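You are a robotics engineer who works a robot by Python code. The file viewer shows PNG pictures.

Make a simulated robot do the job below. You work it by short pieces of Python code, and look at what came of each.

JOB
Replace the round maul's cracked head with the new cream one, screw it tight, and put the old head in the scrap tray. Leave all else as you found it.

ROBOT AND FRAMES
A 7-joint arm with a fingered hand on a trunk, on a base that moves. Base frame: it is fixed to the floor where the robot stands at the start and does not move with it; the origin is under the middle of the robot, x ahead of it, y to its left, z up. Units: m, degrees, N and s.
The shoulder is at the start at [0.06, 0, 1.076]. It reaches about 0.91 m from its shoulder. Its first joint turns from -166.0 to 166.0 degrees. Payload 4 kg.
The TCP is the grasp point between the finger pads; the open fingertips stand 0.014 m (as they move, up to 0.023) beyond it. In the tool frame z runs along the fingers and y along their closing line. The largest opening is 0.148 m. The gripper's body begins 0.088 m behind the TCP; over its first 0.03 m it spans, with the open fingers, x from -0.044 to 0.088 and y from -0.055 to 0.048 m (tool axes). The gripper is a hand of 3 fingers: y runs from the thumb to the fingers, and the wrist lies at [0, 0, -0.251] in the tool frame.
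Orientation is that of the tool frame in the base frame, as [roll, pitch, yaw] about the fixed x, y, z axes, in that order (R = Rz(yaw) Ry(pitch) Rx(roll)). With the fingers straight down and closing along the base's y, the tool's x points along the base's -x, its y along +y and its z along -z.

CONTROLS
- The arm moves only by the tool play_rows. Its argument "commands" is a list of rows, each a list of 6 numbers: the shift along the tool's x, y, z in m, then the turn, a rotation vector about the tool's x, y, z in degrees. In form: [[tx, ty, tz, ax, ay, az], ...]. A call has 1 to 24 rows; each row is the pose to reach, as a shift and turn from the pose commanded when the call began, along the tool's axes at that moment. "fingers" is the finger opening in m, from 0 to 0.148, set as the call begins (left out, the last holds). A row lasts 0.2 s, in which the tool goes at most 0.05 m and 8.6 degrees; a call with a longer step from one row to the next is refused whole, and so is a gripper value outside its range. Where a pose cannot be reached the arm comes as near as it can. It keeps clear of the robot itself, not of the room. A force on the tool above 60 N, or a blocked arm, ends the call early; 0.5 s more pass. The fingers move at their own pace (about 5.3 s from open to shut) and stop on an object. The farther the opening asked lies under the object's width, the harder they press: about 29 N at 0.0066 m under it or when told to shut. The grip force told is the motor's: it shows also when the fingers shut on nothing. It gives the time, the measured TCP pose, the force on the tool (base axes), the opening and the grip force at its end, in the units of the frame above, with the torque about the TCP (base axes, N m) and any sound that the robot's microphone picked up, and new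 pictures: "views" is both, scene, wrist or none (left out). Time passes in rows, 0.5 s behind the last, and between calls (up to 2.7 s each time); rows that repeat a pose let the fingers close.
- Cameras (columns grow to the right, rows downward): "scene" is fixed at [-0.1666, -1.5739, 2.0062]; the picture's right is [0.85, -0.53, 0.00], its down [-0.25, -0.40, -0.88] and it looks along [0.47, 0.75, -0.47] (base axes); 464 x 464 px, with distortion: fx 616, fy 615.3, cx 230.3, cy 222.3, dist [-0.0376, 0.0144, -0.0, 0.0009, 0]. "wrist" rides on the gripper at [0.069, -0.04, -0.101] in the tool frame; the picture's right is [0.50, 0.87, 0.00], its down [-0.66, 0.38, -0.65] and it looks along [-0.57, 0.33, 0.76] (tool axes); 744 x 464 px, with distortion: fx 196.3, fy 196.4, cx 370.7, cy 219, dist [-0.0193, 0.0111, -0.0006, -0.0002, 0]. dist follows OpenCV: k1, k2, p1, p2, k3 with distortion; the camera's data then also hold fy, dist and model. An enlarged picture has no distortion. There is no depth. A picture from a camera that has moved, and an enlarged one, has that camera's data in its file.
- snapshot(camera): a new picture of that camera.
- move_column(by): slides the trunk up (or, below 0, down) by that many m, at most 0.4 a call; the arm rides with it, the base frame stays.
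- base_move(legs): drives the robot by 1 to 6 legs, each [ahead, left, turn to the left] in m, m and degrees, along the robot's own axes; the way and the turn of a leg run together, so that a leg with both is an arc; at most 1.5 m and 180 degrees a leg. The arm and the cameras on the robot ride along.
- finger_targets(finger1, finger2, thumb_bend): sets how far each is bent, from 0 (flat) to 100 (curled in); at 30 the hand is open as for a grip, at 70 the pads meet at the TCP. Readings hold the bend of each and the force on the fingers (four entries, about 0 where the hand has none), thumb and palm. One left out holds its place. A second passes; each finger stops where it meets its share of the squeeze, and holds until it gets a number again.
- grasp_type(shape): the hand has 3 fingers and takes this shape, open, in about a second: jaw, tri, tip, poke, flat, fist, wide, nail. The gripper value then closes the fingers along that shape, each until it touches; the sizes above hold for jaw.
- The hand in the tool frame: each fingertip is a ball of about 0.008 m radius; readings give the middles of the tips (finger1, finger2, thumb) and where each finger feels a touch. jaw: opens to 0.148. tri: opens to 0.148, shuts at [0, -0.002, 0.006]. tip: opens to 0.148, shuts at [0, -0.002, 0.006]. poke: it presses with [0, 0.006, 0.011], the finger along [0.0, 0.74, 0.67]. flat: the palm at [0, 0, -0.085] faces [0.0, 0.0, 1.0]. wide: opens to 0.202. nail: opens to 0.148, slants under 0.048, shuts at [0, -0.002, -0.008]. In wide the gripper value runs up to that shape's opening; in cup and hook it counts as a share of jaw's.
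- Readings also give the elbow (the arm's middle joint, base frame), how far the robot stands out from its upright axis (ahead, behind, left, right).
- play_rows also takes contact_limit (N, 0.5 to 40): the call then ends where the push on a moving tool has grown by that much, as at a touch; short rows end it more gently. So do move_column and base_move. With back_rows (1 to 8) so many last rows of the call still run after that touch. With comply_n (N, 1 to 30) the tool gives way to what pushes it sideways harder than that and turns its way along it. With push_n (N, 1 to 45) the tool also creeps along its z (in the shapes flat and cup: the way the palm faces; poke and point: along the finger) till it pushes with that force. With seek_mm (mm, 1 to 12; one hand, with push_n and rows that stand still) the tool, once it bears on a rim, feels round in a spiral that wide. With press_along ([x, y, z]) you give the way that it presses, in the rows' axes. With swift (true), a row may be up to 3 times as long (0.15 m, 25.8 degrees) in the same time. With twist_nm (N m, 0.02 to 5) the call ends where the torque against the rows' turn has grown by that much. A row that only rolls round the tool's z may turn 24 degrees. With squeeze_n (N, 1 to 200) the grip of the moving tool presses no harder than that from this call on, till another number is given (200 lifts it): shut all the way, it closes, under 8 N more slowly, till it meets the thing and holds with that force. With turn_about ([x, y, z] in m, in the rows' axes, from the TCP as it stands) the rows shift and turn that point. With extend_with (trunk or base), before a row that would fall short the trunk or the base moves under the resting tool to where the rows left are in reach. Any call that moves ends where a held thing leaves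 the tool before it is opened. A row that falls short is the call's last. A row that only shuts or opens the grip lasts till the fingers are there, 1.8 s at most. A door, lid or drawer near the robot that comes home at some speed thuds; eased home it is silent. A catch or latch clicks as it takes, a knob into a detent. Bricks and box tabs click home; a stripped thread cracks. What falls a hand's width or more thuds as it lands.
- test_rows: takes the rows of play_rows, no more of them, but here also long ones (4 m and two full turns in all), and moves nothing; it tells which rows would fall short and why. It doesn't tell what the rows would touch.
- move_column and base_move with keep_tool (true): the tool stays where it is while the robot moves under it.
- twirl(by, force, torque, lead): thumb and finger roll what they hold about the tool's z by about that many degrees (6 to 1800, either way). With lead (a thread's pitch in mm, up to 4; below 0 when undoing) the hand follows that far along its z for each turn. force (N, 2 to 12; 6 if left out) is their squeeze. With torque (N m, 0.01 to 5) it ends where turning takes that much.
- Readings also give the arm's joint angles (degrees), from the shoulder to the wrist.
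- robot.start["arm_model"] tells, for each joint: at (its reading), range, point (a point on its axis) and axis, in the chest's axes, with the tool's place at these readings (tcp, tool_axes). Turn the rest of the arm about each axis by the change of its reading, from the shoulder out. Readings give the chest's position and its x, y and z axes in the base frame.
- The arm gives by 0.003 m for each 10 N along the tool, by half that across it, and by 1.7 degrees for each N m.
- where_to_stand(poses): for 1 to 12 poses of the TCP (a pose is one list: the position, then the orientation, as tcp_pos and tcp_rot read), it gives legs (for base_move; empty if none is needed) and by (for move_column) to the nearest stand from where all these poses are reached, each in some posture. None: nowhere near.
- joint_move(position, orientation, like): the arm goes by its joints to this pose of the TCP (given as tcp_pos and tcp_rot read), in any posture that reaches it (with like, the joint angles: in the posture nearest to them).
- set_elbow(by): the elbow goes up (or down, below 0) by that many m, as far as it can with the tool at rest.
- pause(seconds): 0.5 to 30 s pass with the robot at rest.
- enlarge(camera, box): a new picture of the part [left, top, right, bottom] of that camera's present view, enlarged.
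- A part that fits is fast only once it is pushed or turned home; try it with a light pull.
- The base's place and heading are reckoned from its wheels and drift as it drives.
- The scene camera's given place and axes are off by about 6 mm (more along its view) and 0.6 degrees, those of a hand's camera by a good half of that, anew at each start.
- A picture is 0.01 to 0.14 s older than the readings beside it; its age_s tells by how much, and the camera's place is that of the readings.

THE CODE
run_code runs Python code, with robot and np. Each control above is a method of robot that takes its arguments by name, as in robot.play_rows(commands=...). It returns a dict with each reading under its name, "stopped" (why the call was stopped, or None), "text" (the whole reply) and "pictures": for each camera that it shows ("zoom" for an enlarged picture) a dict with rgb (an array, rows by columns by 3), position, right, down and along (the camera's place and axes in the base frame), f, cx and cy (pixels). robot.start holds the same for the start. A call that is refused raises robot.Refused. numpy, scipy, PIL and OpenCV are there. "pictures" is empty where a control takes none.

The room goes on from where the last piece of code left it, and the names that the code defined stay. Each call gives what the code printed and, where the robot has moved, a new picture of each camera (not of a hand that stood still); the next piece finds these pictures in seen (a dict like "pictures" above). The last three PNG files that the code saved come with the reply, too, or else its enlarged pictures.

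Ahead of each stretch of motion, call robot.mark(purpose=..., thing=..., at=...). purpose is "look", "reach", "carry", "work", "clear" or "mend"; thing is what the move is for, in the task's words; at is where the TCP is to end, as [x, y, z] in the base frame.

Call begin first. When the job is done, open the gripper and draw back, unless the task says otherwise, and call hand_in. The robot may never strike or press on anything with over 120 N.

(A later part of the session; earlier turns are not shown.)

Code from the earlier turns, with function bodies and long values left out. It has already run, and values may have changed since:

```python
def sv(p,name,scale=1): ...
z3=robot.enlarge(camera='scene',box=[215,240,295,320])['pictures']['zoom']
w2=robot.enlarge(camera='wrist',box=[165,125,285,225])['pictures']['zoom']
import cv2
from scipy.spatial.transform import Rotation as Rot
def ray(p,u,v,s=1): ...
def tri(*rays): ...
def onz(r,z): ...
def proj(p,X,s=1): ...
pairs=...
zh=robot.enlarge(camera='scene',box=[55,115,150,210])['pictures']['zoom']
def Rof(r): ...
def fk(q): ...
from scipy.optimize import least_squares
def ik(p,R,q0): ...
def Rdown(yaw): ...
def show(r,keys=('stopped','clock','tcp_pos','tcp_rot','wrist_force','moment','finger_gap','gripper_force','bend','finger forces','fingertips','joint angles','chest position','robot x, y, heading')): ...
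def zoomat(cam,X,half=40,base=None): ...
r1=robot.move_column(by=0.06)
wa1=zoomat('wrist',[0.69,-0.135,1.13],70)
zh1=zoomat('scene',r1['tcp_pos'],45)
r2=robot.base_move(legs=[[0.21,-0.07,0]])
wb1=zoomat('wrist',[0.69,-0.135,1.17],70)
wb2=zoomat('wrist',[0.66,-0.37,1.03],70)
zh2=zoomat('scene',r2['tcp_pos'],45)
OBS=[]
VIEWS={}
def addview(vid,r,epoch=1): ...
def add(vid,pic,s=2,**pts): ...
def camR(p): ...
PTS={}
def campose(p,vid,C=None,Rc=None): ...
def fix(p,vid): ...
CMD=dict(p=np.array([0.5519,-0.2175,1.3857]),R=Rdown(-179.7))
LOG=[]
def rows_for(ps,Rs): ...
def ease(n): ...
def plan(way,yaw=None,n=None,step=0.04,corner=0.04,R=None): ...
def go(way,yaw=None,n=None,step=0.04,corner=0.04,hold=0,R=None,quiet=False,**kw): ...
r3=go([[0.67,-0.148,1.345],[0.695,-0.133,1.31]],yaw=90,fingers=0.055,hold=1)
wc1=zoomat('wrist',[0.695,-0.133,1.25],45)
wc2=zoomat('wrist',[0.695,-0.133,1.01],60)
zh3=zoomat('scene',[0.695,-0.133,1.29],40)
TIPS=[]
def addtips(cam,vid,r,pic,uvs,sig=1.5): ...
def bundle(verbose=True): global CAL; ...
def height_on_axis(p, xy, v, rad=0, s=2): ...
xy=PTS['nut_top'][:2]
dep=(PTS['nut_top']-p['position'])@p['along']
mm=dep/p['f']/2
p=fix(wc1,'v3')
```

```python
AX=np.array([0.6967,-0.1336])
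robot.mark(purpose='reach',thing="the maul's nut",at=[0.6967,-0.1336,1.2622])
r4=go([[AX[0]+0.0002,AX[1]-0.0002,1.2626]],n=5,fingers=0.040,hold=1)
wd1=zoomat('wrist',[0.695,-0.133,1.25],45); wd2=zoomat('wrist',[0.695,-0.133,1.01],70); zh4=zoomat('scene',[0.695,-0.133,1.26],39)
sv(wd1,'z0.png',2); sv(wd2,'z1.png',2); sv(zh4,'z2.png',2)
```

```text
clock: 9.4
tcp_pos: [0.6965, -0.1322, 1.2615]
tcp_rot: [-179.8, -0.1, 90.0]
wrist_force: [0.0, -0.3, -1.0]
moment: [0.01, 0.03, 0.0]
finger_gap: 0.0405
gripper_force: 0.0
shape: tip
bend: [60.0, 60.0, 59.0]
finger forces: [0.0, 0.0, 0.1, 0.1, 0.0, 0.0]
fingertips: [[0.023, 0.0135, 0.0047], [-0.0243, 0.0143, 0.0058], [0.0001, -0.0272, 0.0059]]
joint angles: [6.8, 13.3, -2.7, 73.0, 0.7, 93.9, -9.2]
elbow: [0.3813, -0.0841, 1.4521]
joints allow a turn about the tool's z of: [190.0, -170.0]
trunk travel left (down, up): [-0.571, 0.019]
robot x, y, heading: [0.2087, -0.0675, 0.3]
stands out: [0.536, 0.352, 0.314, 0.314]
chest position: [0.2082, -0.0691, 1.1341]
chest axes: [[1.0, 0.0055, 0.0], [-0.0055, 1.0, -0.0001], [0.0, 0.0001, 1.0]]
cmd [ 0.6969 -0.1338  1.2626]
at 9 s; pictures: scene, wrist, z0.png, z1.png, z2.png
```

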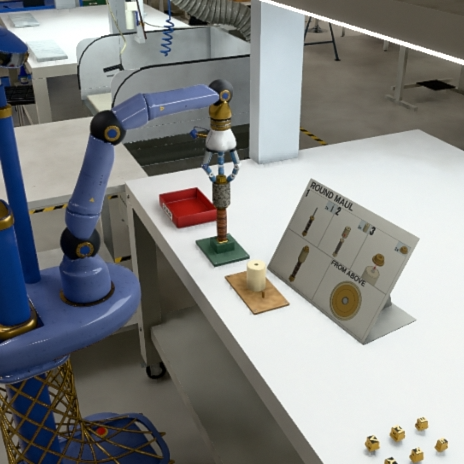

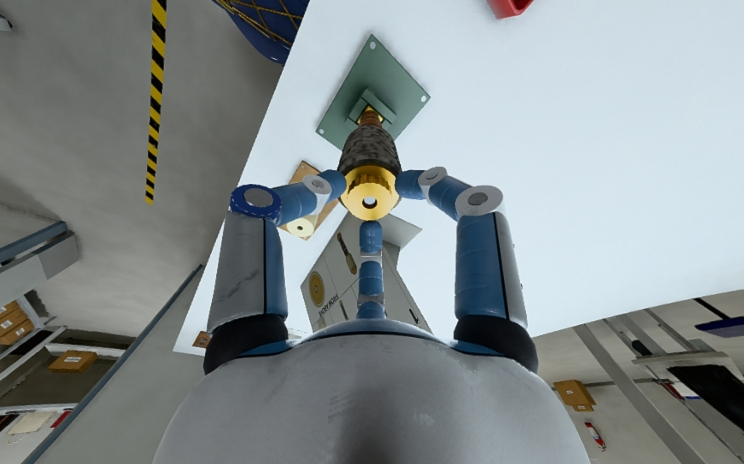

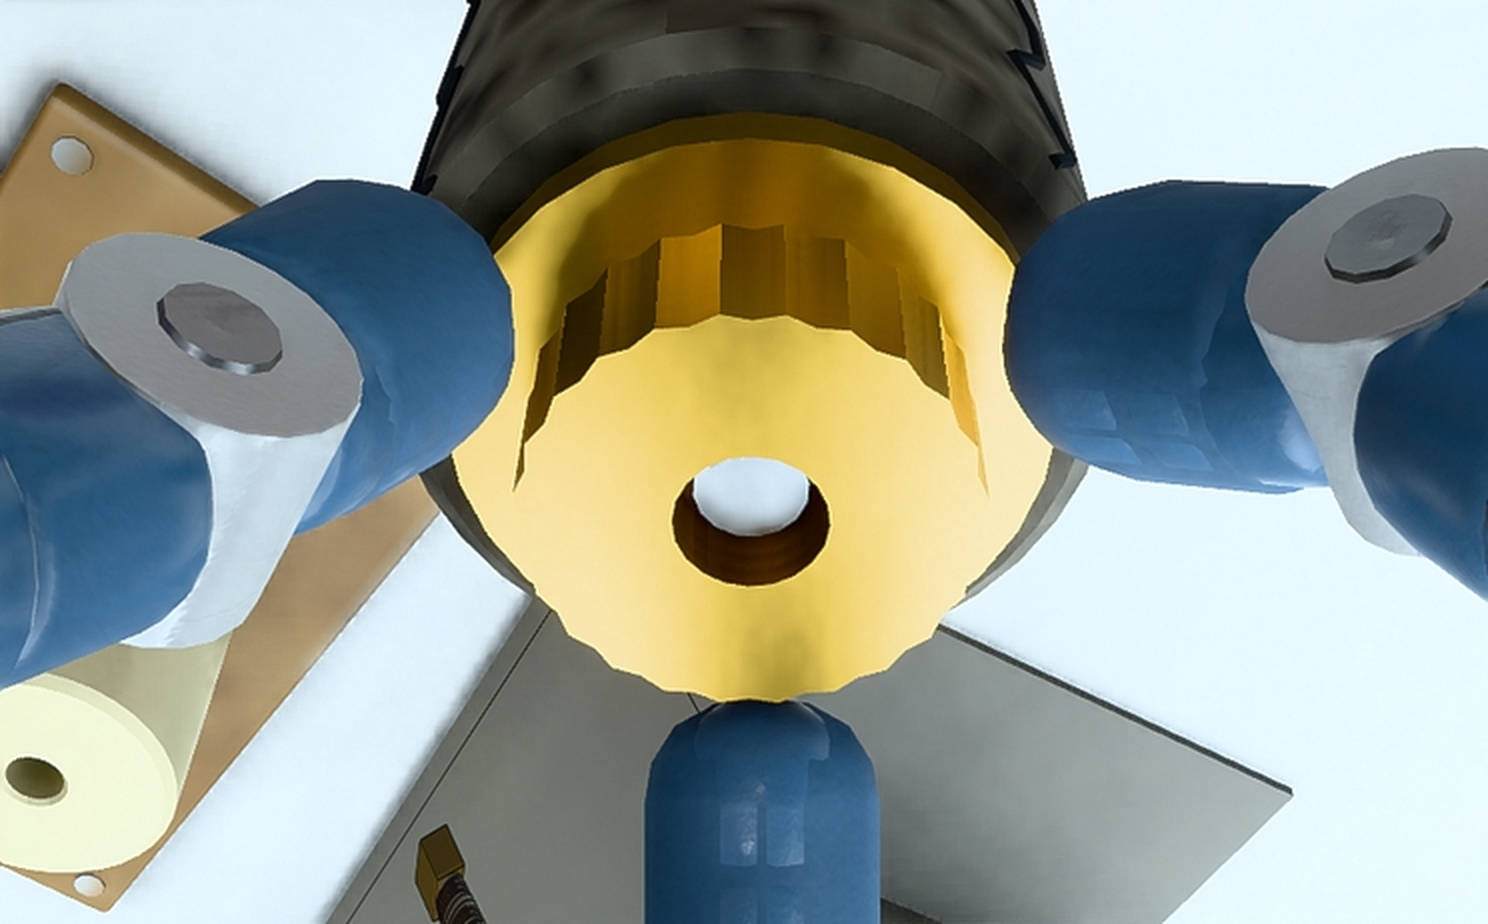

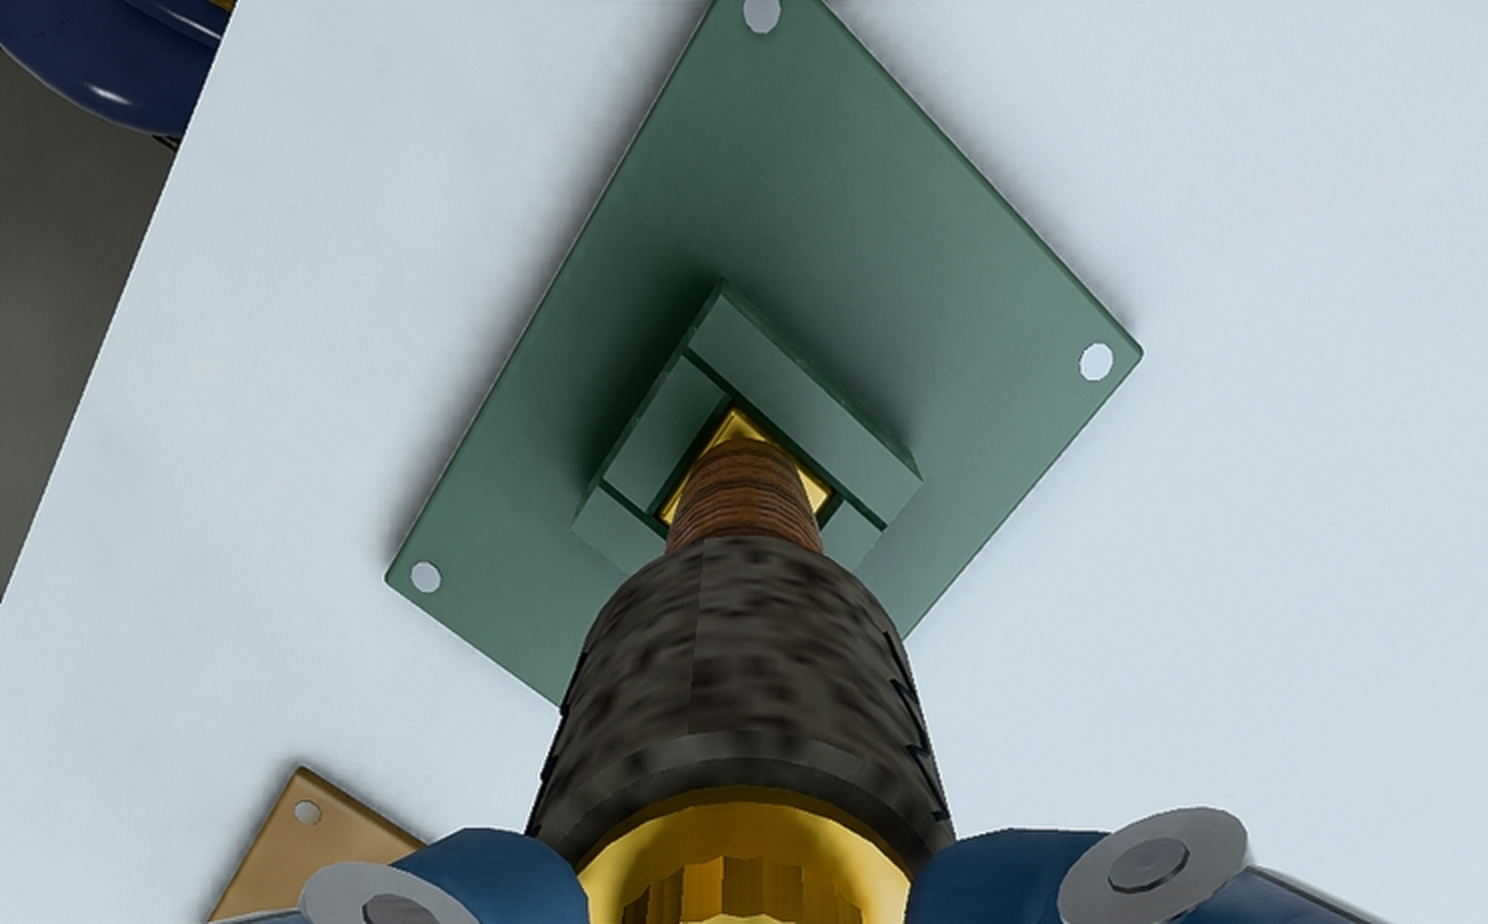

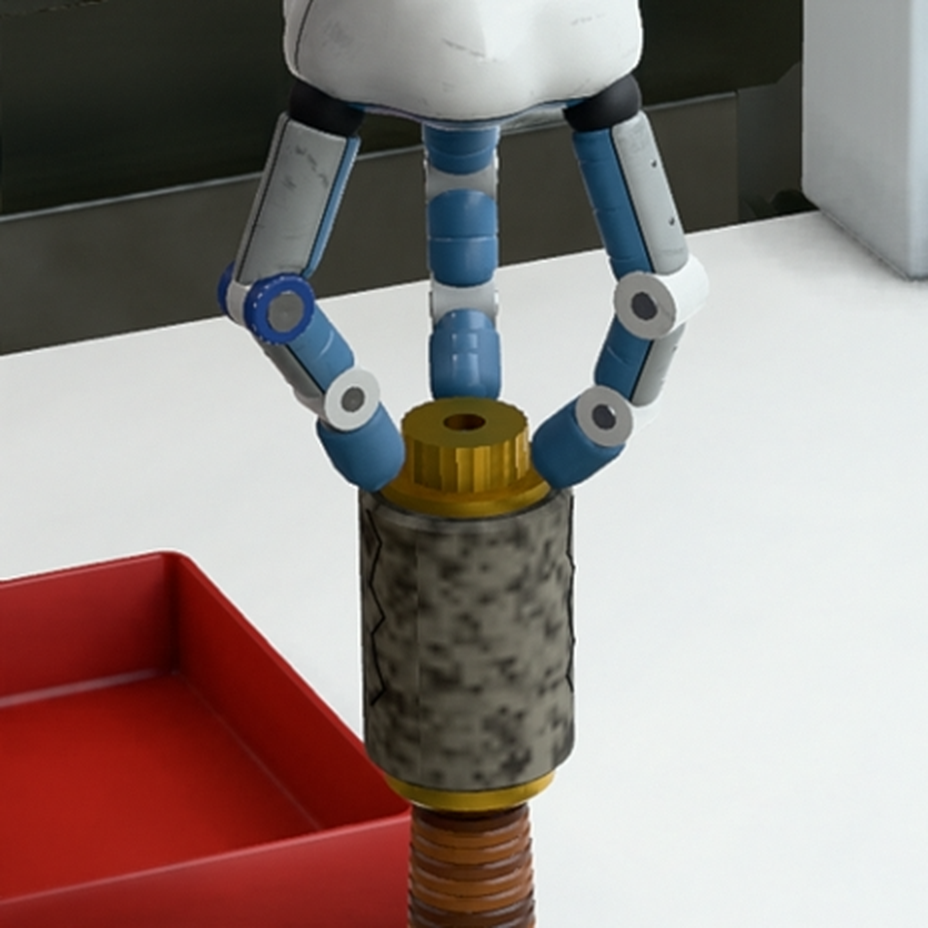

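```python
addview('v4',r4)
add('v4',wd1,nut_top=(751,522.5),b_nl=(72,154.5),b_fr=(89.5,884),new_top=(36,781))
add('v4',wd2,g_nr=(426,577),g_fl=(1096,361.5),g_nl=(761.5,14))
s=bundle()
print('nut in tool',Rof(r4).T@(PTS['nut_top']-r4['tcp_pos']-CAL['v']['v4'][:3]))
def turn(angles,dz=None,dxy=(0,0),**kw):
    # angles about the tool's z (deg, cumulative), dz up in m (cumulative)
    n=len(angles); dz=np.zeros(n) if dz is None else dz
    rows=[list(map(float,np.r_[CMD['R'].T@np.array([dxy[0],dxy[1],z]),0,0,a])) for a,z in zip(angles,dz)]
    r=robot.play_rows(commands=rows,**kw)
    if r['stopped']: CMD['R']=Rdown(r['tcp_rot'][2]); CMD['p']=np.array(r['tcp_pos'])
    else: CMD['p']=CMD['p']+[dxy[0],dxy[1],dz[-1]]; CMD['R']=CMD['R']@Rot.from_rotvec([0,0,np.radians(angles[-1])]).as_matrix()
    LOG.append(r); print(r['text']); print('cmd',CMD['p']); return r
robot.mark(purpose='work',thing="the maul's nut (unscrew)",at=[0.6967,-0.1336,1.262])
r=turn([0,0,0,0,-2,-4,-6,-8,-10],dxy=(0,-0.0006),fingers=0.023)
we1=zoomat('wrist',[0.695,-0.133,1.25],45); zh5=zoomat('scene',[0.695,-0.133,1.15],55)
sv(we1,'z0.png',2); sv(zh5,'z2.png',2)
```

```text
rms px 0.25298085604313975 max 1.1240798175170994
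tips [-0.1 -1.1 -0.4 -0.4 -0.  -0.9  0.1 -0.2 -0.5  0.4 -0.1 -0.5  0.1 -0.7  0.  -0.9 -0.2  1.8 -0.7 -1.3  0.9  0.9 -1.5 -0.9  2.4  0.2]
w [-0.0005  0.0047 -0.0047  0.0046  0.0002  0.0042] [0.0005 0.0004 0.0006 0.0008 0.0017 0.0019]
s [-0.0016  0.0025  0.0059 -0.0056  0.0013  0.0074] [0.0038 0.0018 0.0041 0.001  0.0021 0.0014]
o [-0.0014 -0.0014  0.0026] [0.0009 0.0011 0.0014]
v0 [ 0.     -0.0001  0.0001 -0.0005 -0.0012  0.0006]
v1 [-0.0001  0.     -0.0003  0.0004  0.0014 -0.0001]
v2 [ 0.0003 -0.0003 -0.     -0.0003 -0.0005  0.0004]
v3 [-0.0003 -0.0008 -0.0002  0.0008  0.0001 -0.0013]
v4 [-0.      0.0011  0.0005 -0.0003 -0.0005  0.0003]
b_fl [ 0.7199 -0.2934  1.0094] [0.0006 0.0005 0.0009]
b_fr [ 0.6939 -0.4732  1.0094] [0.0008 0.0008 0.0009]
b_nl [ 0.6289 -0.2801  1.0094] [0.0005 0.0005 0.0009]
b_nr [ 0.6029 -0.4601  1.0093] [0.0008 0.0008 0.0009]
g_fl [ 0.7575 -0.0712  1.0133] [0.0006 0.0006 0.0009]
g_fr [ 0.7372 -0.2118  1.0135] [0.0006 0.0005 0.0009]
g_nl [ 0.6564 -0.057   1.0135] [0.0006 0.0006 0.0009]
g_nr [ 0.6359 -0.1973  1.0135] [0.0005 0.0005 0.0009]
new_top [ 0.6684 -0.3665  1.0837] [0.0006 0.0006 0.0008]
nut_top [ 0.6964 -0.1346  1.2591] [0.0004 0.0005 0.0005]
peg [ 0.6551 -0.4214  1.0302] [0.0007 0.0007 0.0009]
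peg2 [ 0.668  -0.3326  1.0302] [0.0006 0.0006 0.0009]
green centre [ 0.6968 -0.1343  1.0134] board centre [ 0.6614 -0.3767  1.0094]
nut in tool [-0.0034 -0.0001  0.0029]
clock: 13.0
tcp_pos: [0.6969, -0.1326, 1.2613]
tcp_rot: [-179.9, 0.1, 100.2]
wrist_force: [-0.6, -0.1, 0.1]
moment: [-0.04, 0.01, -0.03]
finger_gap: 0.0293
gripper_force: 19.2
shape: tip
bend: [64.0, 64.0, 62.0]
finger forces: [14.8, 18.0, 0.0, 0.0, 19.3, 0.1]
fingertips: [[0.0166, 0.0102, 0.0036], [-0.0178, 0.0099, 0.0042], [0.0001, -0.0208, 0.0049]]
touch: [[0.0119, 0.008, 0.0052], [-0.0146, 0.0062, 0.0051], [-0.0007, -0.0154, 0.0047]]
joint angles: [7.5, 13.3, -1.6, 73.1, 0.2, 93.7, -19.0]
elbow: [0.3795, -0.0835, 1.4556]
joints allow a turn about the tool's z of: [200.0, -160.0]
trunk travel left (down, up): [-0.571, 0.019]
robot x, y, heading: [0.2087, -0.0675, 0.3]
stands out: [0.538, 0.352, 0.314, 0.314]
chest position: [0.2083, -0.0691, 1.1341]
chest axes: [[1.0, 0.0055, -0.0002], [-0.0055, 1.0, -0.0001], [0.0002, 0.0001, 1.0]]
cmd [ 0.6969 -0.1344  1.2626]
at 13 s; pictures: scene, wrist, z0.png, z2.png
```

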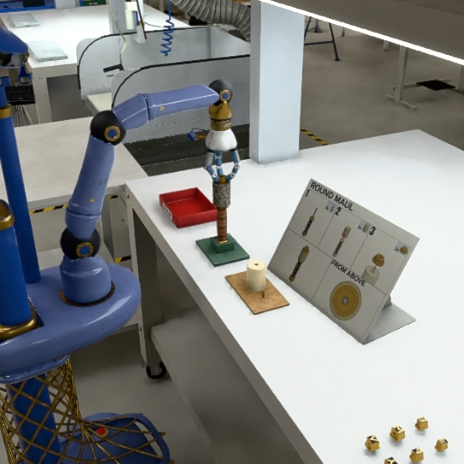

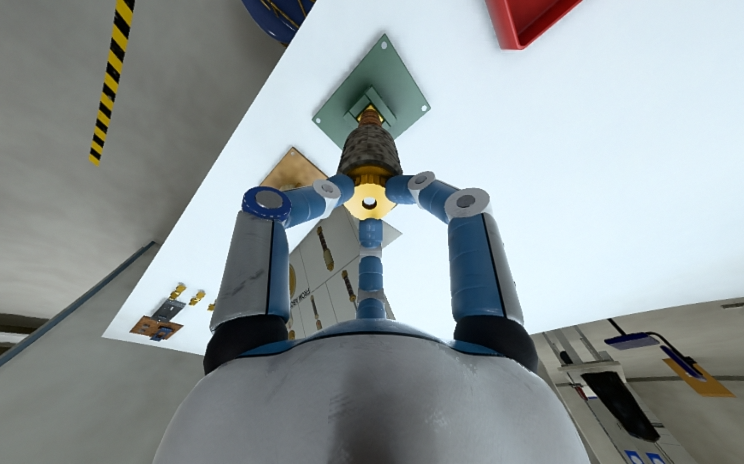

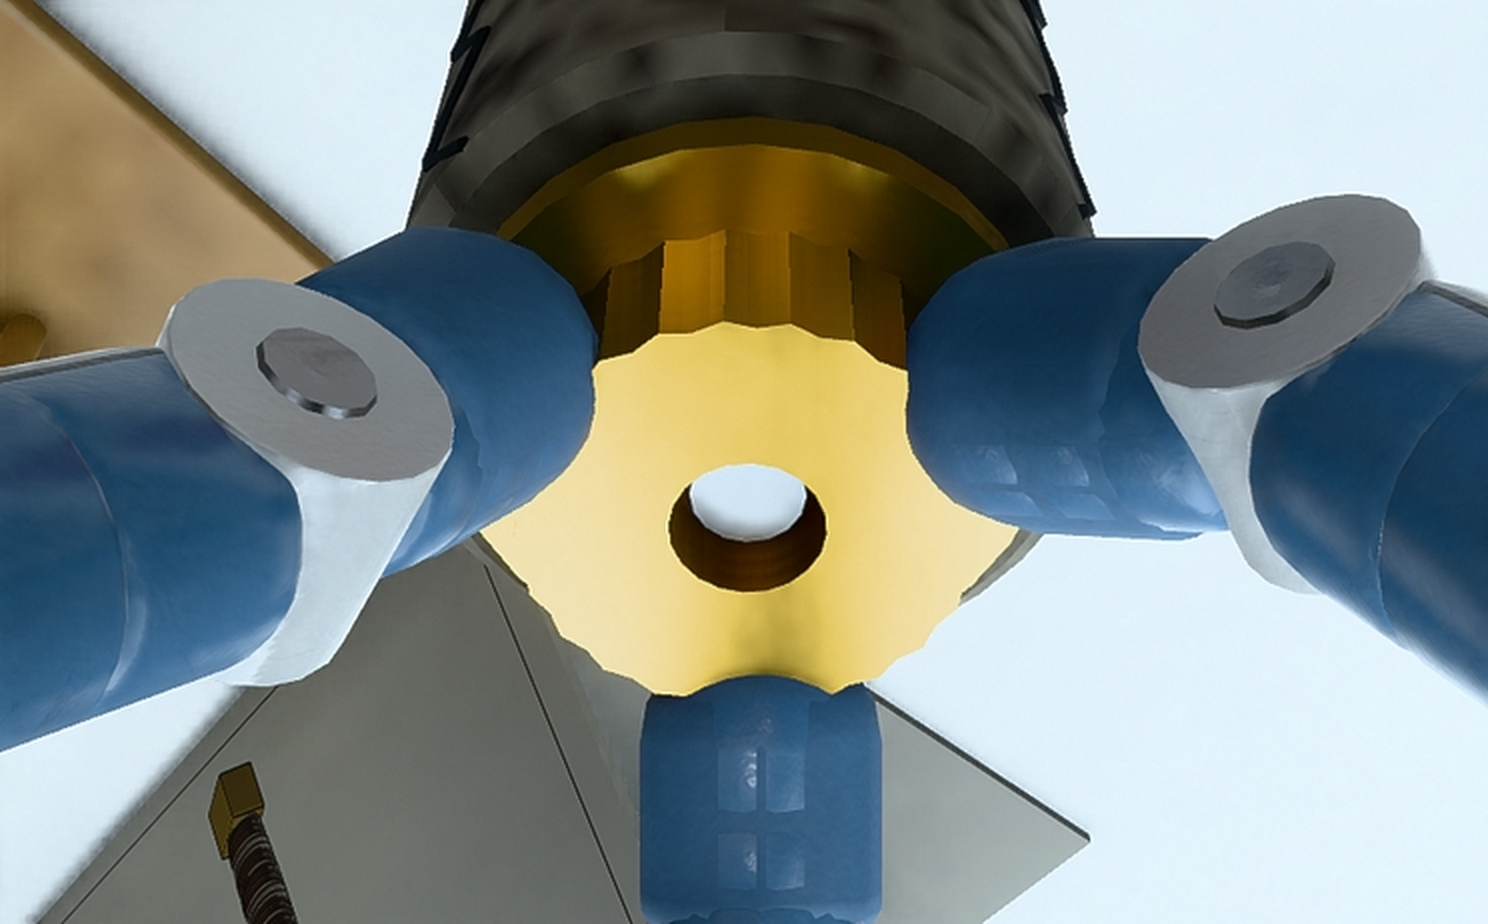

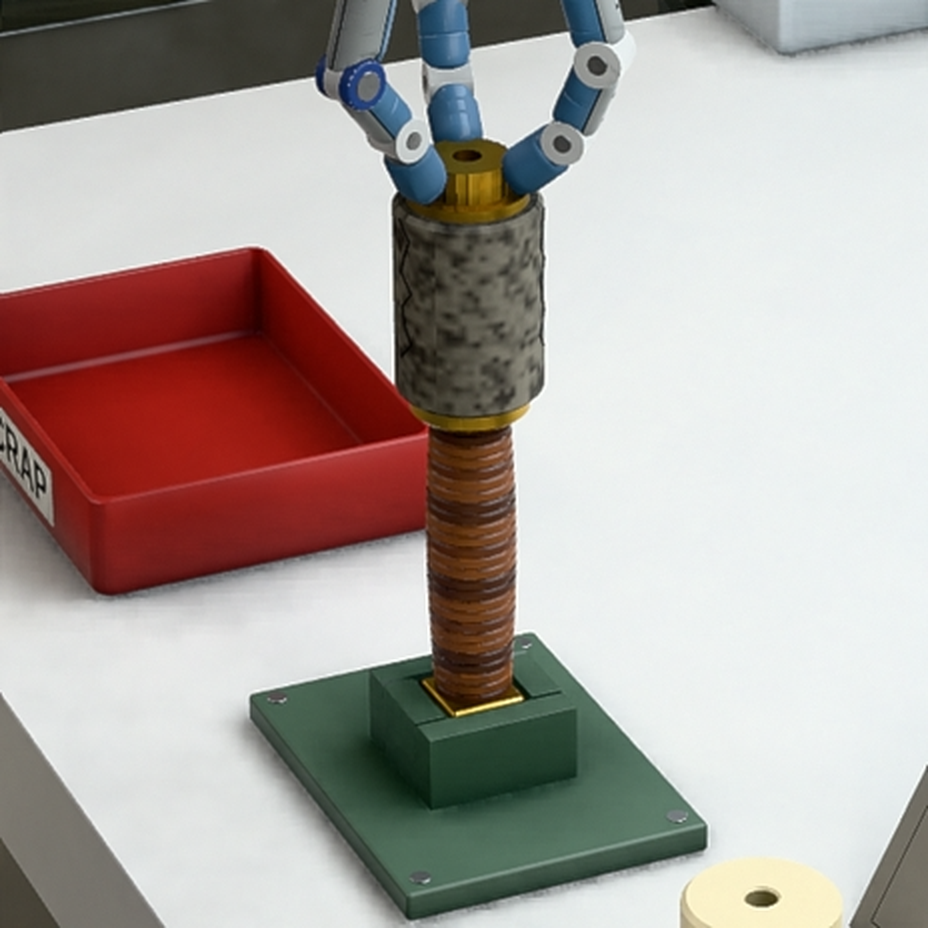

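```python
r=robot.twirl(by=-360,lead=-2.0,force=8); LOG.append(r); print(r['text'])
wf1=robot.enlarge(camera='wrist',box=[325,151,415,241])['pictures']['zoom']; zh6=zoomat('scene',[0.695,-0.133,1.26],39)
sv(wf1,'z0.png',2); sv(zh6,'z2.png',2)
```

```text
clock: 45.2
tcp_pos: [0.6958, -0.1344, 1.265]
tcp_rot: [179.9, -0.2, 99.9]
wrist_force: [-0.9, 0.8, 0.1]
mean force: [-0.13, 0.16, -0.14]
moment: [-0.01, -0.01, -0.01]
finger_gap: 0.0378
gripper_force: 0.1
shape: tip
bend: [60.0, 59.0, 60.0]
finger forces: [0.1, 0.0, 0.0, 0.1, 0.0, 0.1]
fingertips: [[0.0246, 0.0145, 0.0063], [-0.0246, 0.0139, 0.0058], [0.0002, -0.0277, 0.0057]]
joint angles: [7.7, 13.4, -1.8, 72.4, 0.6, 94.2, -19.0]
elbow: [0.3789, -0.0821, 1.4543]
trunk travel left (down, up): [-0.571, 0.019]
robot x, y, heading: [0.2087, -0.0676, 0.3]
stands out: [0.538, 0.352, 0.314, 0.314]
chest position: [0.2082, -0.0691, 1.1341]
chest axes: [[1.0, 0.0054, -0.0001], [-0.0054, 1.0, 0.0], [0.0001, 0.0, 1.0]]
fingers rolled: -360.0
strokes: 4
at 45 s; pictures: scene, wrist, z0.png, z2.png
```

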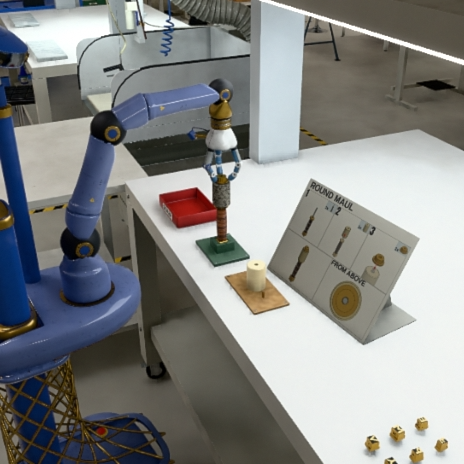

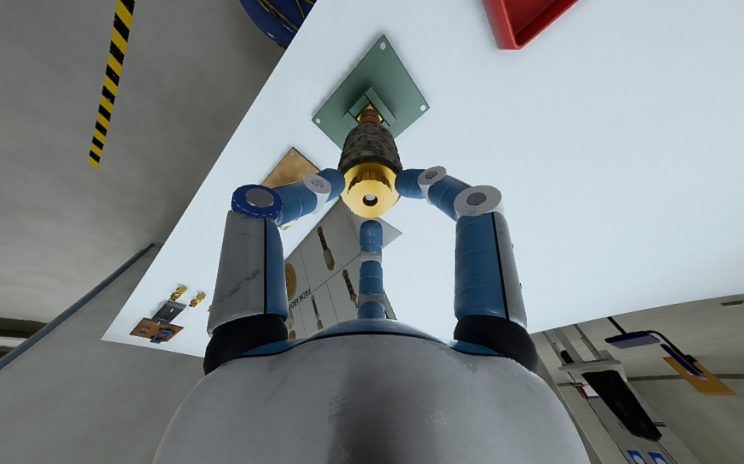

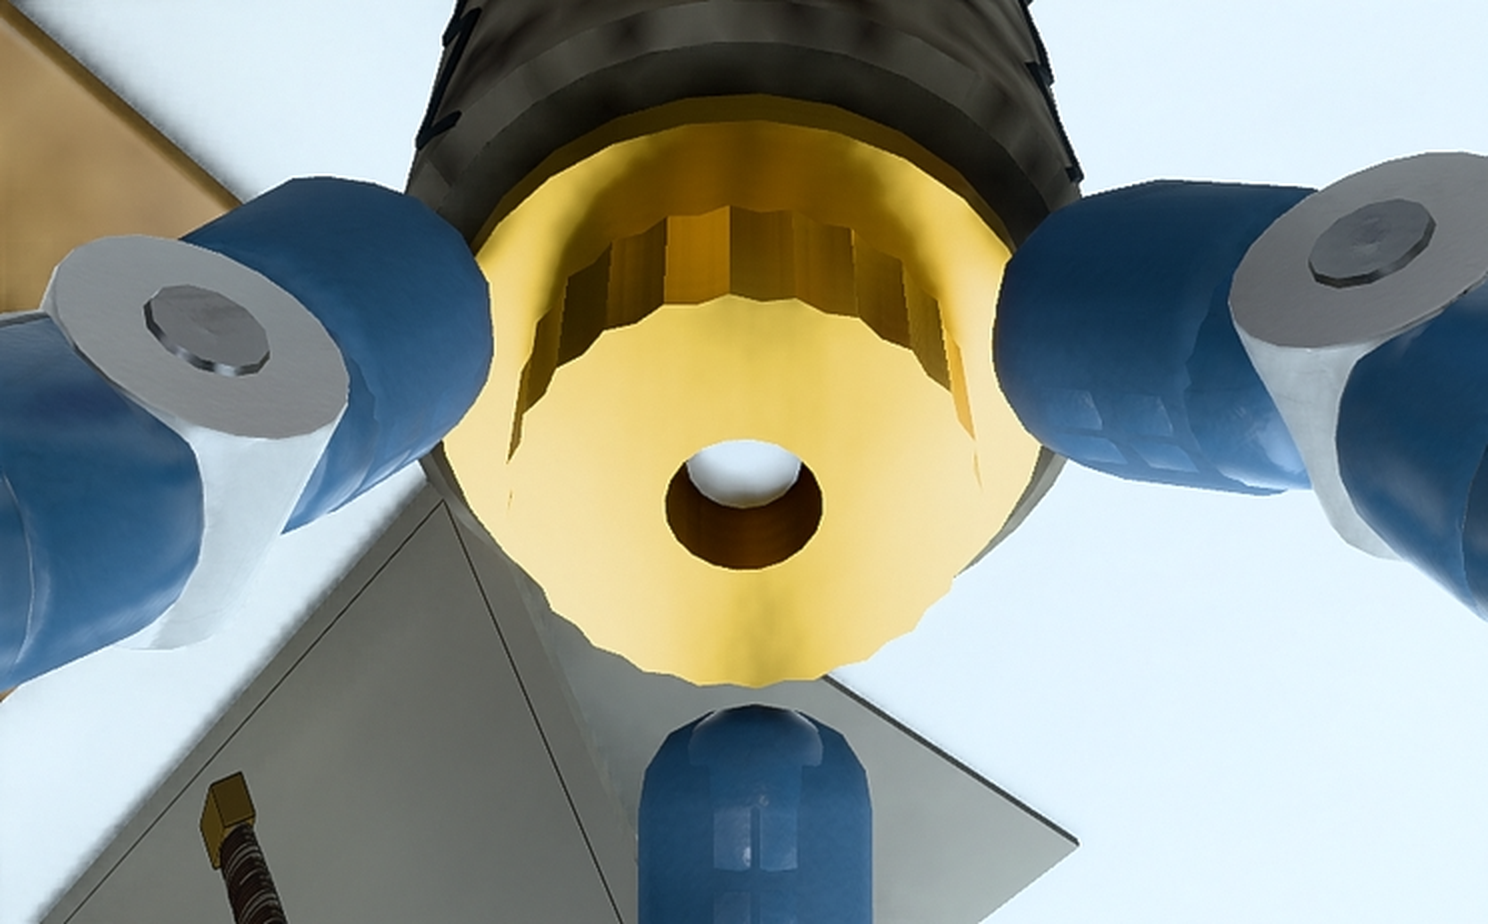

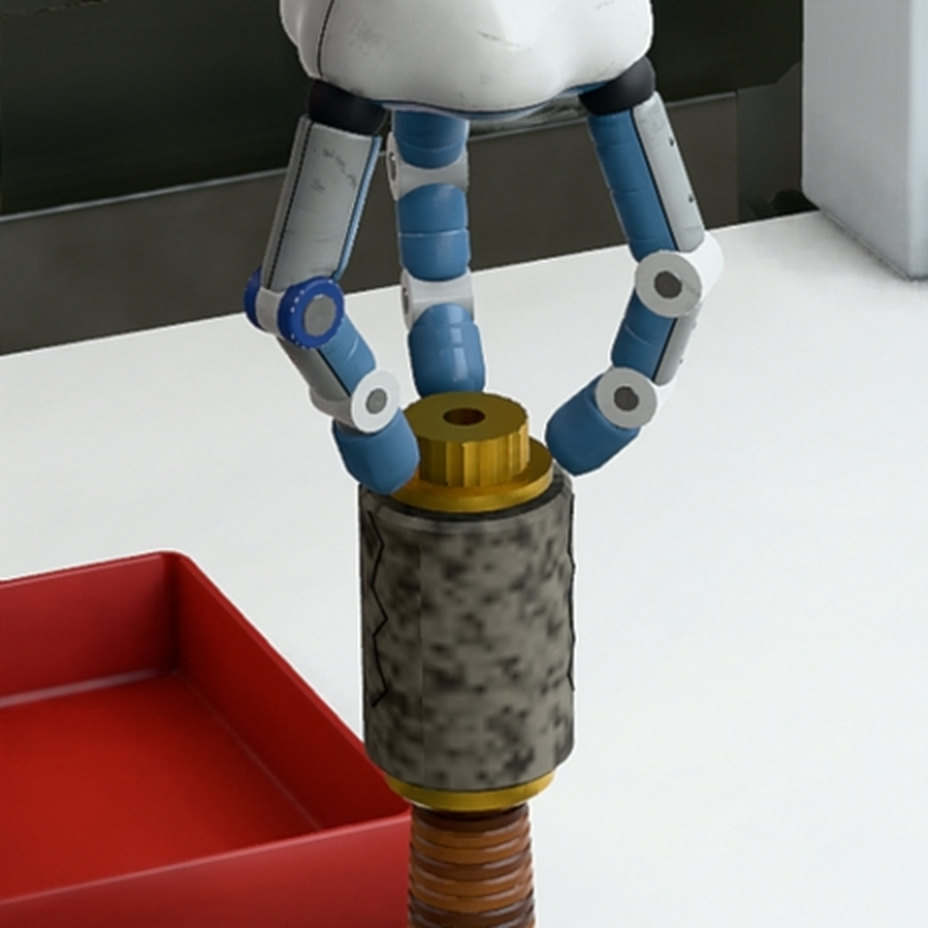

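```python
from scipy import ndimage as ndi
SCREWS=['g_nl','g_nr','g_fr','g_fl','b_nl','b_nr','b_fr','b_fl']
def circ(X,rad,n=48,nrm=None):
    t=np.linspace(0,2*np.pi,n,endpoint=False); return np.array(X)+rad*np.c_[np.cos(t),np.sin(t),0*t]
def find_screw(z,X,rad=0.0036):
    p=fix(z,'w'); c=proj(p,X); poly=np.array([proj(p,x) for x in circ(X,rad)]); A=cv2.contourArea(poly.astype(np.float32))
    im=z['rgb'].astype(float); H,W=im.shape[:2]
    ring=np.array([proj(p,x) for x in circ(X,rad*1.6)])
    if ring.min()<2 or ring[:,0].max()>W-3 or ring[:,1].max()>H-3: return None
    bg=np.median(im[ring[:,1].round().astype(int),ring[:,0].round().astype(int)],0)
    u,v=c.round().astype(int); seed=np.median(im[v-1:v+2,u-1:u+2].reshape(-1,3),0)
    d=seed-bg
    if np.linalg.norm(d)<30: return None
    m=((im-bg)@d/(d@d))>0.5
    m=ndi.binary_opening(m,iterations=2); lab,_=ndi.label(m); l=lab[v,u]
    if l==0: return None
    mm=ndi.binary_fill_holes(lab==l); a=mm.sum()
    if not 0.75<a/A<1.25: return None
    cy,cx=ndi.center_of_mass(mm); return cx,cy,a/A
def find_hole(z,X,rad,cam='w',span=0.55):
    # edge of a hole in an evenly coloured face, scanning inwards; gives pixel centre and radius on the plane of X
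    p=fix(z,cam); im=cv2.GaussianBlur(z['rgb'].astype(np.float32),(0,0),0.6); X=np.array(X,float)
    for it in range(3):
        pts=[]
        for t in np.linspace(0,2*np.pi,60,endpoint=False):
            e=np.array([np.cos(t),np.sin(t),0]); a=proj(p,X+e*rad*(1+span)); b=proj(p,X+e*rad*(1-span))
            s=np.linspace(0,1,80)[:,None]; L=a+(b-a)*s
            col=np.stack([ndi.map_coordinates(im[...,k],[L[:,1],L[:,0]],order=1) for k in range(3)],1)
            dd=np.linalg.norm(col-col[:4].mean(0),axis=1); i=np.argmax(dd>45)
            if i>0:
                th=dd[i:i+8].max()/2; i=np.argmax(dd>max(th,30)); pts.append(onz(ray(p,*L[i]),X[2])[:2])
        pts=np.array(pts)
        if len(pts)<25: return None
        s=least_squares(lambda q:(np.linalg.norm(pts-q[:2],axis=1)-q[2])*1000,np.r_[X[:2],rad],loss='cauchy',f_scale=0.1,x_scale=0.001)
        X[:2]=s.x[:2]
    return proj(p,X),s.x[2],np.median(np.abs(s.fun)),X
ZS={}
def observe(vid,r,names=SCREWS):
    addview(vid,r); base=robot.snapshot(camera='wrist')['pictures']['wrist']; got=[]
    for n in names:
        d=PTS[n]-base['position']
        if d@base['along']<0.25*np.linalg.norm(d): continue
        u,v=proj(fix(base,'w'),PTS[n])
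        if not(5<u<739 and 5<v<459): continue
        z=zoomat('wrist',PTS[n],40,base); f=find_screw(z,PTS[n]); ZS[vid,n]=z
        if f: OBS.append((vid,z,n,f[0],f[1])); got.append((n,round(f[2],2)))
    print(vid,got)
r6=LOG[-1]; observe('v6',r6)
for z,zz in [(wc1,1.2591),(wd1,1.2591),(we1,1.2591),(wf1,1.2606)]:
    f=find_hole(z,np.r_[PTS['nut_top'][:2],zz],0.0053); print(f, 'norm',(f[0]-[z['cx'],z['cy']])/z['f'])
for z in [zh4,zh6]: print(find_hole(z,PTS['nut_top'],0.0053,'S',0.7))
zc=robot.enlarge(camera='scene',box=[355,245,400,290])['pictures']['zoom']; sv(zc,'z2.png',2)
```

```text
v6 [('g_nl', np.float64(1.1)), ('g_nr', np.float64(1.09)), ('g_fl', np.float64(1.1)), ('b_nl', np.float64(1.06)), ('b_fr', np.float64(1.1))]
(array([378.2197, 249.1801]), np.float64(0.005283476223278671), np.float64(0.02570794127751538), array([ 0.6968, -0.134 ,  1.2591])) norm [ 0.0078 -0.2319]
(array([374.9508, 261.0259]), np.float64(0.005252574622498745), np.float64(0.028749228854421313), array([ 0.6961, -0.1353,  1.2591])) norm [-0.0057 -0.0824]
(array([373.3516, 264.2496]), np.float64(0.005250399358561128), np.float64(0.027799417728768035), array([ 0.6969, -0.1355,  1.2591])) norm [-0.0073 -0.0792]
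(array([371.5018, 252.671 ]), np.float64(0.00523795178219277), np.float64(0.016472009073086047), array([ 0.6946, -0.1334,  1.2606])) norm [-0.0039 -0.0956]
(array([231.7843, 210.6384]), np.float64(0.005196936518500155), np.float64(0.06714032677271461), array([ 0.6964, -0.1347,  1.2591]))
(array([231.5211, 207.8636]), np.float64(0.005238160265019874), np.float64(0.09159531643429486), array([ 0.698 , -0.1317,  1.2591]))
at 45 s; pictures: z2.png
```

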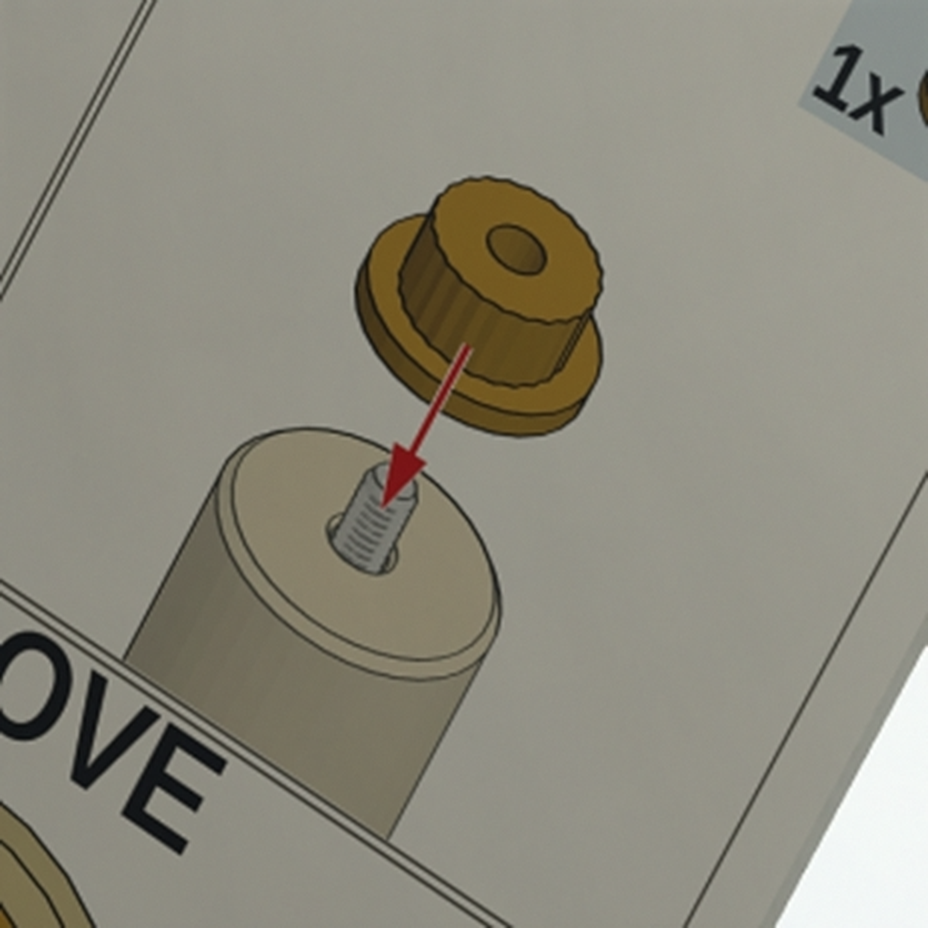

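```python
def profile(total,vmax=23.8):
    a=abs(total); n=max(3,int(np.ceil(a/vmax+1.5)))
    w=np.ones(n); w[0]=w[-1]=0.42
    if n>4: w[1]=w[-2]=0.85
    return np.sign(total)*np.cumsum(w)/w.sum()*a
def nutview(tag=None):
    w=robot.enlarge(camera='wrist',box=[325,151,415,241])['pictures']['zoom']; z=zoomat('scene',[0.695,-0.133,1.26],39)
    if tag is not None: sv(w,f'w{tag}.png',1); sv(z,f's{tag}.png',2)
    return w,z
def nut_z_scene(z,guess):
    f=find_hole(z,np.r_[PTS['nut_top'][:2],guess],0.00525,'S',0.7)
    if f is None: return None
    p=fix(z,'S'); h=height_on_axis(p,PTS['nut_top'][:2],f[0][1],0,1)
    return round(h,5),round((f[0][0]-proj(p,np.r_[PTS['nut_top'][:2],h])[0])*0.5,2),round(f[2],2)
def nut_in_cam(w,guess):
    f=find_hole(w,guess,0.00525); p=fix(w,'w'); d=(f[3]-p['position'])*0.00525/f[1]
    return np.array([d@p['right'],d@p['down'],d@p['along']])
CMD['p']=np.array([0.6969,-0.1344,1.2646]); CMD['R']=Rdown(100)
TURNED=370.
ra=turn(profile(180),dz=np.linspace(0,-0.0008,len(profile(180))))
observe('v7',ra); wg1,sg1=nutview('a')
a=np.r_[0,profile(-325)]
rb=turn(a,dz=-a/360*0.0015,fingers=0.026); TURNED+=325
observe('v8',rb); wg2,sg2=nutview('b')
print(nut_z_scene(sg1,1.2606),nut_z_scene(sg2,1.262))
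for w,zz in [(wd1,1.2591),(we1,1.2591),(wf1,1.2606),(wg1,1.2606),(wg2,1.262)]: print(nut_in_cam(w,np.r_[PTS['nut_top'][:2],zz]))
```

```text
clock: 47.6
tcp_pos: [0.6972, -0.1346, 1.2632]
tcp_rot: [-179.9, 0.1, -80.2]
wrist_force: [-0.6, 1.0, -0.2]
moment: [-0.03, -0.01, 0.0]
finger_gap: 0.0378
gripper_force: 0.0
shape: tip
bend: [60.0, 59.0, 60.0]
finger forces: [0.1, 0.0, 0.1, 0.1, 0.0, 0.0]
fingertips: [[0.0246, 0.0145, 0.0063], [-0.0246, 0.0139, 0.0058], [0.0002, -0.0277, 0.0057]]
joint angles: [-8.0, 14.2, -22.4, 72.6, 5.7, 94.3, 157.0]
elbow: [0.3813, -0.0692, 1.4532]
joints allow a turn about the tool's z of: [20.0, -340.0]
trunk travel left (down, up): [-0.571, 0.019]
robot x, y, heading: [0.2087, -0.0675, 0.3]
stands out: [0.56, 0.352, 0.314, 0.314]
chest position: [0.2082, -0.0691, 1.1341]
chest axes: [[1.0, 0.0055, 0.0], [-0.0055, 1.0, -0.0001], [0.0, 0.0001, 1.0]]
cmd [ 0.6969 -0.1344  1.2638]
v7 [('g_nr', np.float64(1.08)), ('g_fr', np.float64(1.08)), ('g_fl', np.float64(1.11))]
clock: 51.7
tcp_pos: [0.696, -0.1346, 1.2648]
tcp_rot: [180.0, 0.1, -115.0]
wrist_force: [-0.5, 0.4, -2.3]
moment: [0.02, 0.0, -0.02]
finger_gap: 0.0284
gripper_force: 7.3
shape: tip
bend: [63.0, 63.0, 62.0]
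finger forces: [5.3, 5.5, 0.0, 0.0, 5.5, 0.0]
fingertips: [[0.0176, 0.0096, 0.0052], [-0.0183, 0.0106, 0.0056], [0.0009, -0.0207, 0.0054]]
touch: [[0.0133, 0.0067, 0.0051], [-0.0137, 0.0069, 0.007], [-0.0021, -0.0164, 0.0052]]
joint angles: [20.2, 13.8, 14.6, 72.2, -3.4, 94.4, -161.0]
elbow: [0.3796, -0.0978, 1.4548]
joints allow a turn about the tool's z of: [340.0, -10.0]
trunk travel left (down, up): [-0.571, 0.019]
robot x, y, heading: [0.2087, -0.0675, 0.3]
stands out: [0.551, 0.352, 0.314, 0.314]
chest position: [0.2081, -0.069, 1.1341]
chest axes: [[1.0, 0.0055, 0.0], [-0.0055, 1.0, -0.0001], [0.0, 0.0001, 1.0]]
cmd [ 0.6969 -0.1344  1.2652]
v8 [('g_nr', np.float64(1.07)), ('g_fr', np.float64(1.08)), ('g_fl', np.float64(1.1))]
(1.26056, np.float64(0.23), np.float64(0.12)) (1.26229, np.float64(1.04), np.float64(0.14))
[-0.0008 -0.0111  0.1353]
[-0.001  -0.0107  0.1353]
[-0.0005 -0.0129  0.1351]
[ 0.0005 -0.0099  0.137 ]
[-0.0003 -0.0106  0.1363]
at 52 s; pictures: scene, wrist, sa.png, wb.png, sb.png
```

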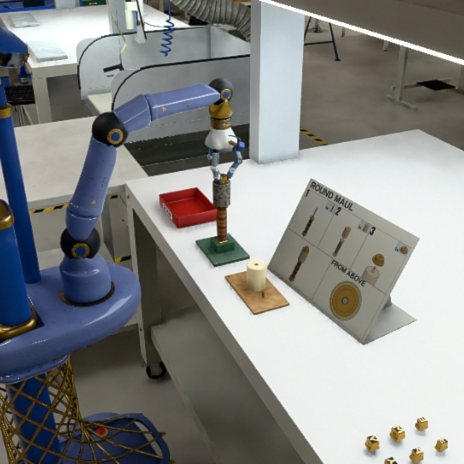

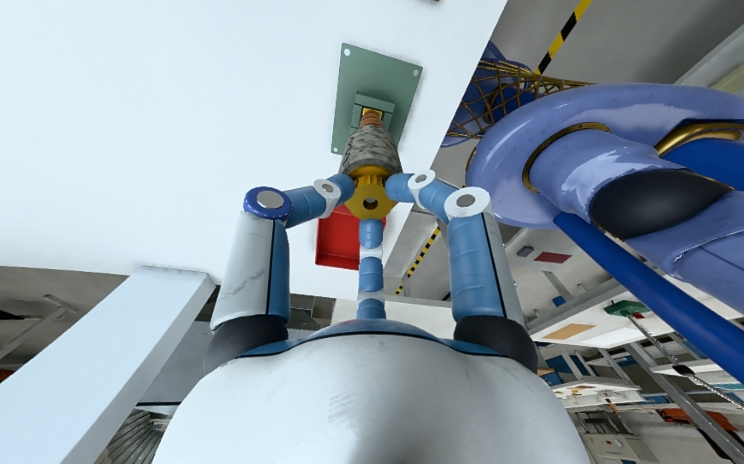

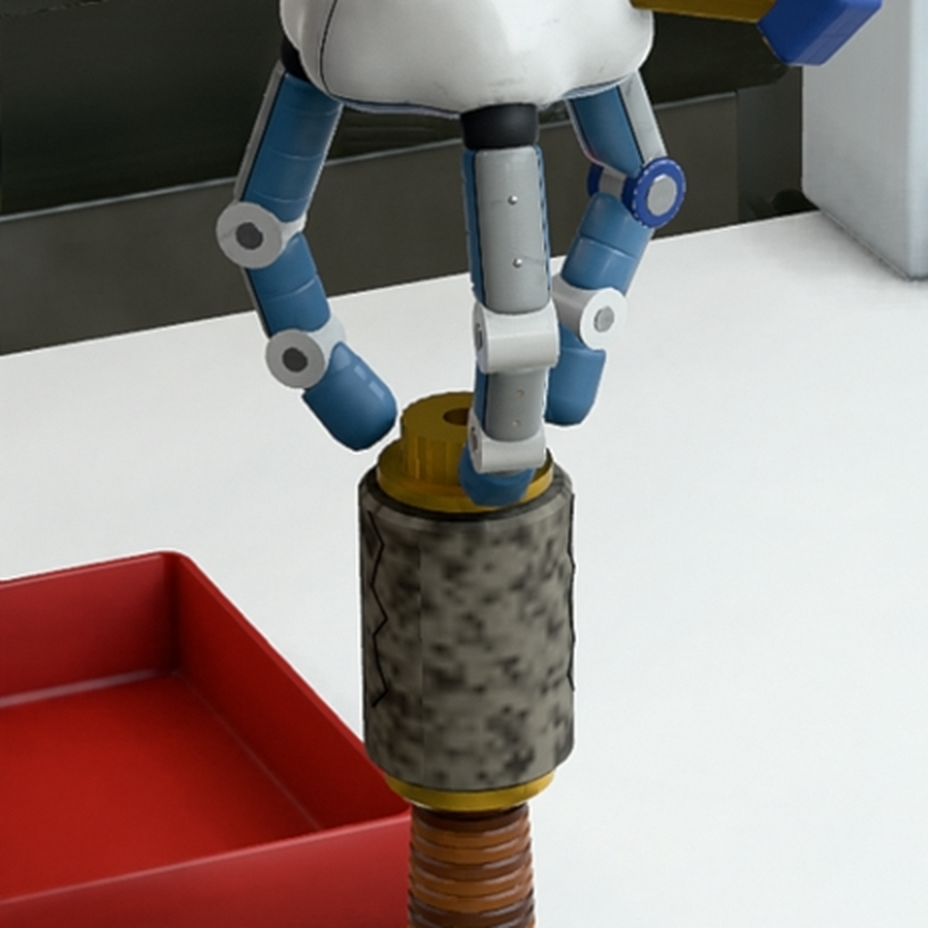

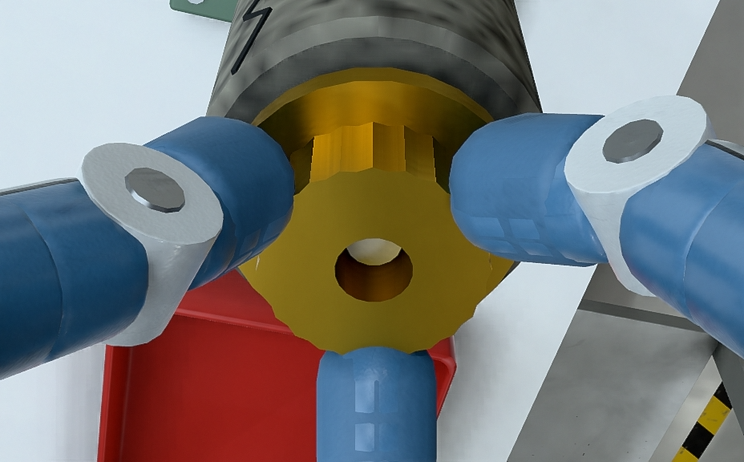

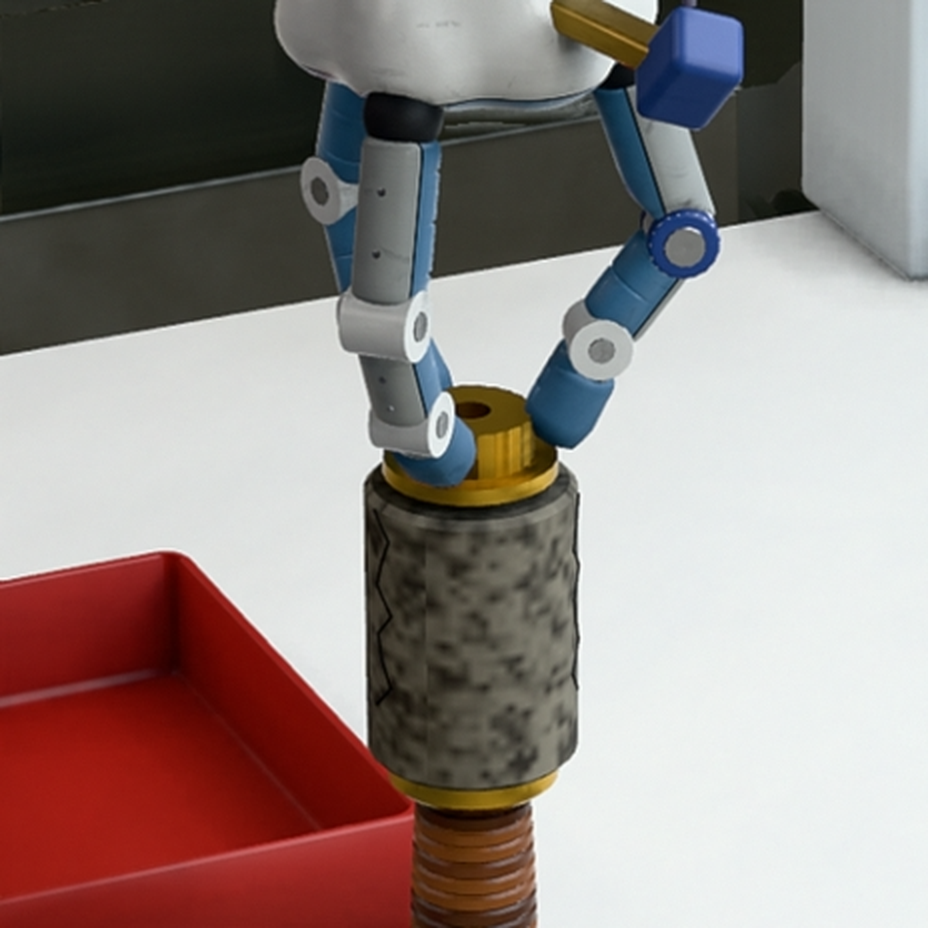

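```python
def unscrew_stroke(i,ang=320,extra=0.0004):
    global TURNED
    a=np.r_[0,profile(ang)]; z0=1.2623+TURNED/360*0.0015
    import io,contextlib
    with contextlib.redirect_stdout(io.StringIO()):
        ra=turn(a,dz=(z0-CMD['p'][2])*a/ang,fingers=0.039)
    assert not ra['stopped'],ra['text']
    w1_,s1_=nutview(); 
    print('open',ra['tcp_pos'],ra['finger_gap'],'nut z',nut_z_scene(s1_,1.2591+TURNED/360*0.0015),'expected',round(1.2591+TURNED/360*0.0015,5),nut_in_cam(w1_,np.r_[PTS['nut_top'][:2],z0-0.003]))
    a=np.r_[0,profile(-ang),-ang,-ang]
    with contextlib.redirect_stdout(io.StringIO()):
        rb=turn(a,dz=-a/360*0.0015-a/ang*extra,fingers=0.0255)
    TURNED+=ang
    w2_,s2_=nutview('b')
    print('held',TURNED,rb['stopped'],rb['clock'],rb['tcp_pos'],rb['wrist_force'],rb.get('mean force'),rb['moment'],rb['gripper_force'],rb['joint angles'][6],[k for k in rb if 'sound' in k or 'heard' in k])
    return rb,w2_,s2_
for i in range(2):
    rb,w_,s_=unscrew_stroke(i)
    if rb['stopped'] or rb['mean force'][2]>-1.8: break
```

```text
open [0.6962, -0.1343, 1.2647] 0.0392 nut z (1.26186, np.float64(0.09), np.float64(0.1)) expected 1.262 [ 0.0001 -0.0166  0.1428]
held 1015.0 None 60.8 [0.6965, -0.1343, 1.2652] [0.4, 0.2, -0.1] [-0.41, 0.22, 0.0] [-0.01, 0.01, -0.01] 21.4 -161.1 []
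at 61 s; pictures: scene, wrist, wb.png, sb.png
```

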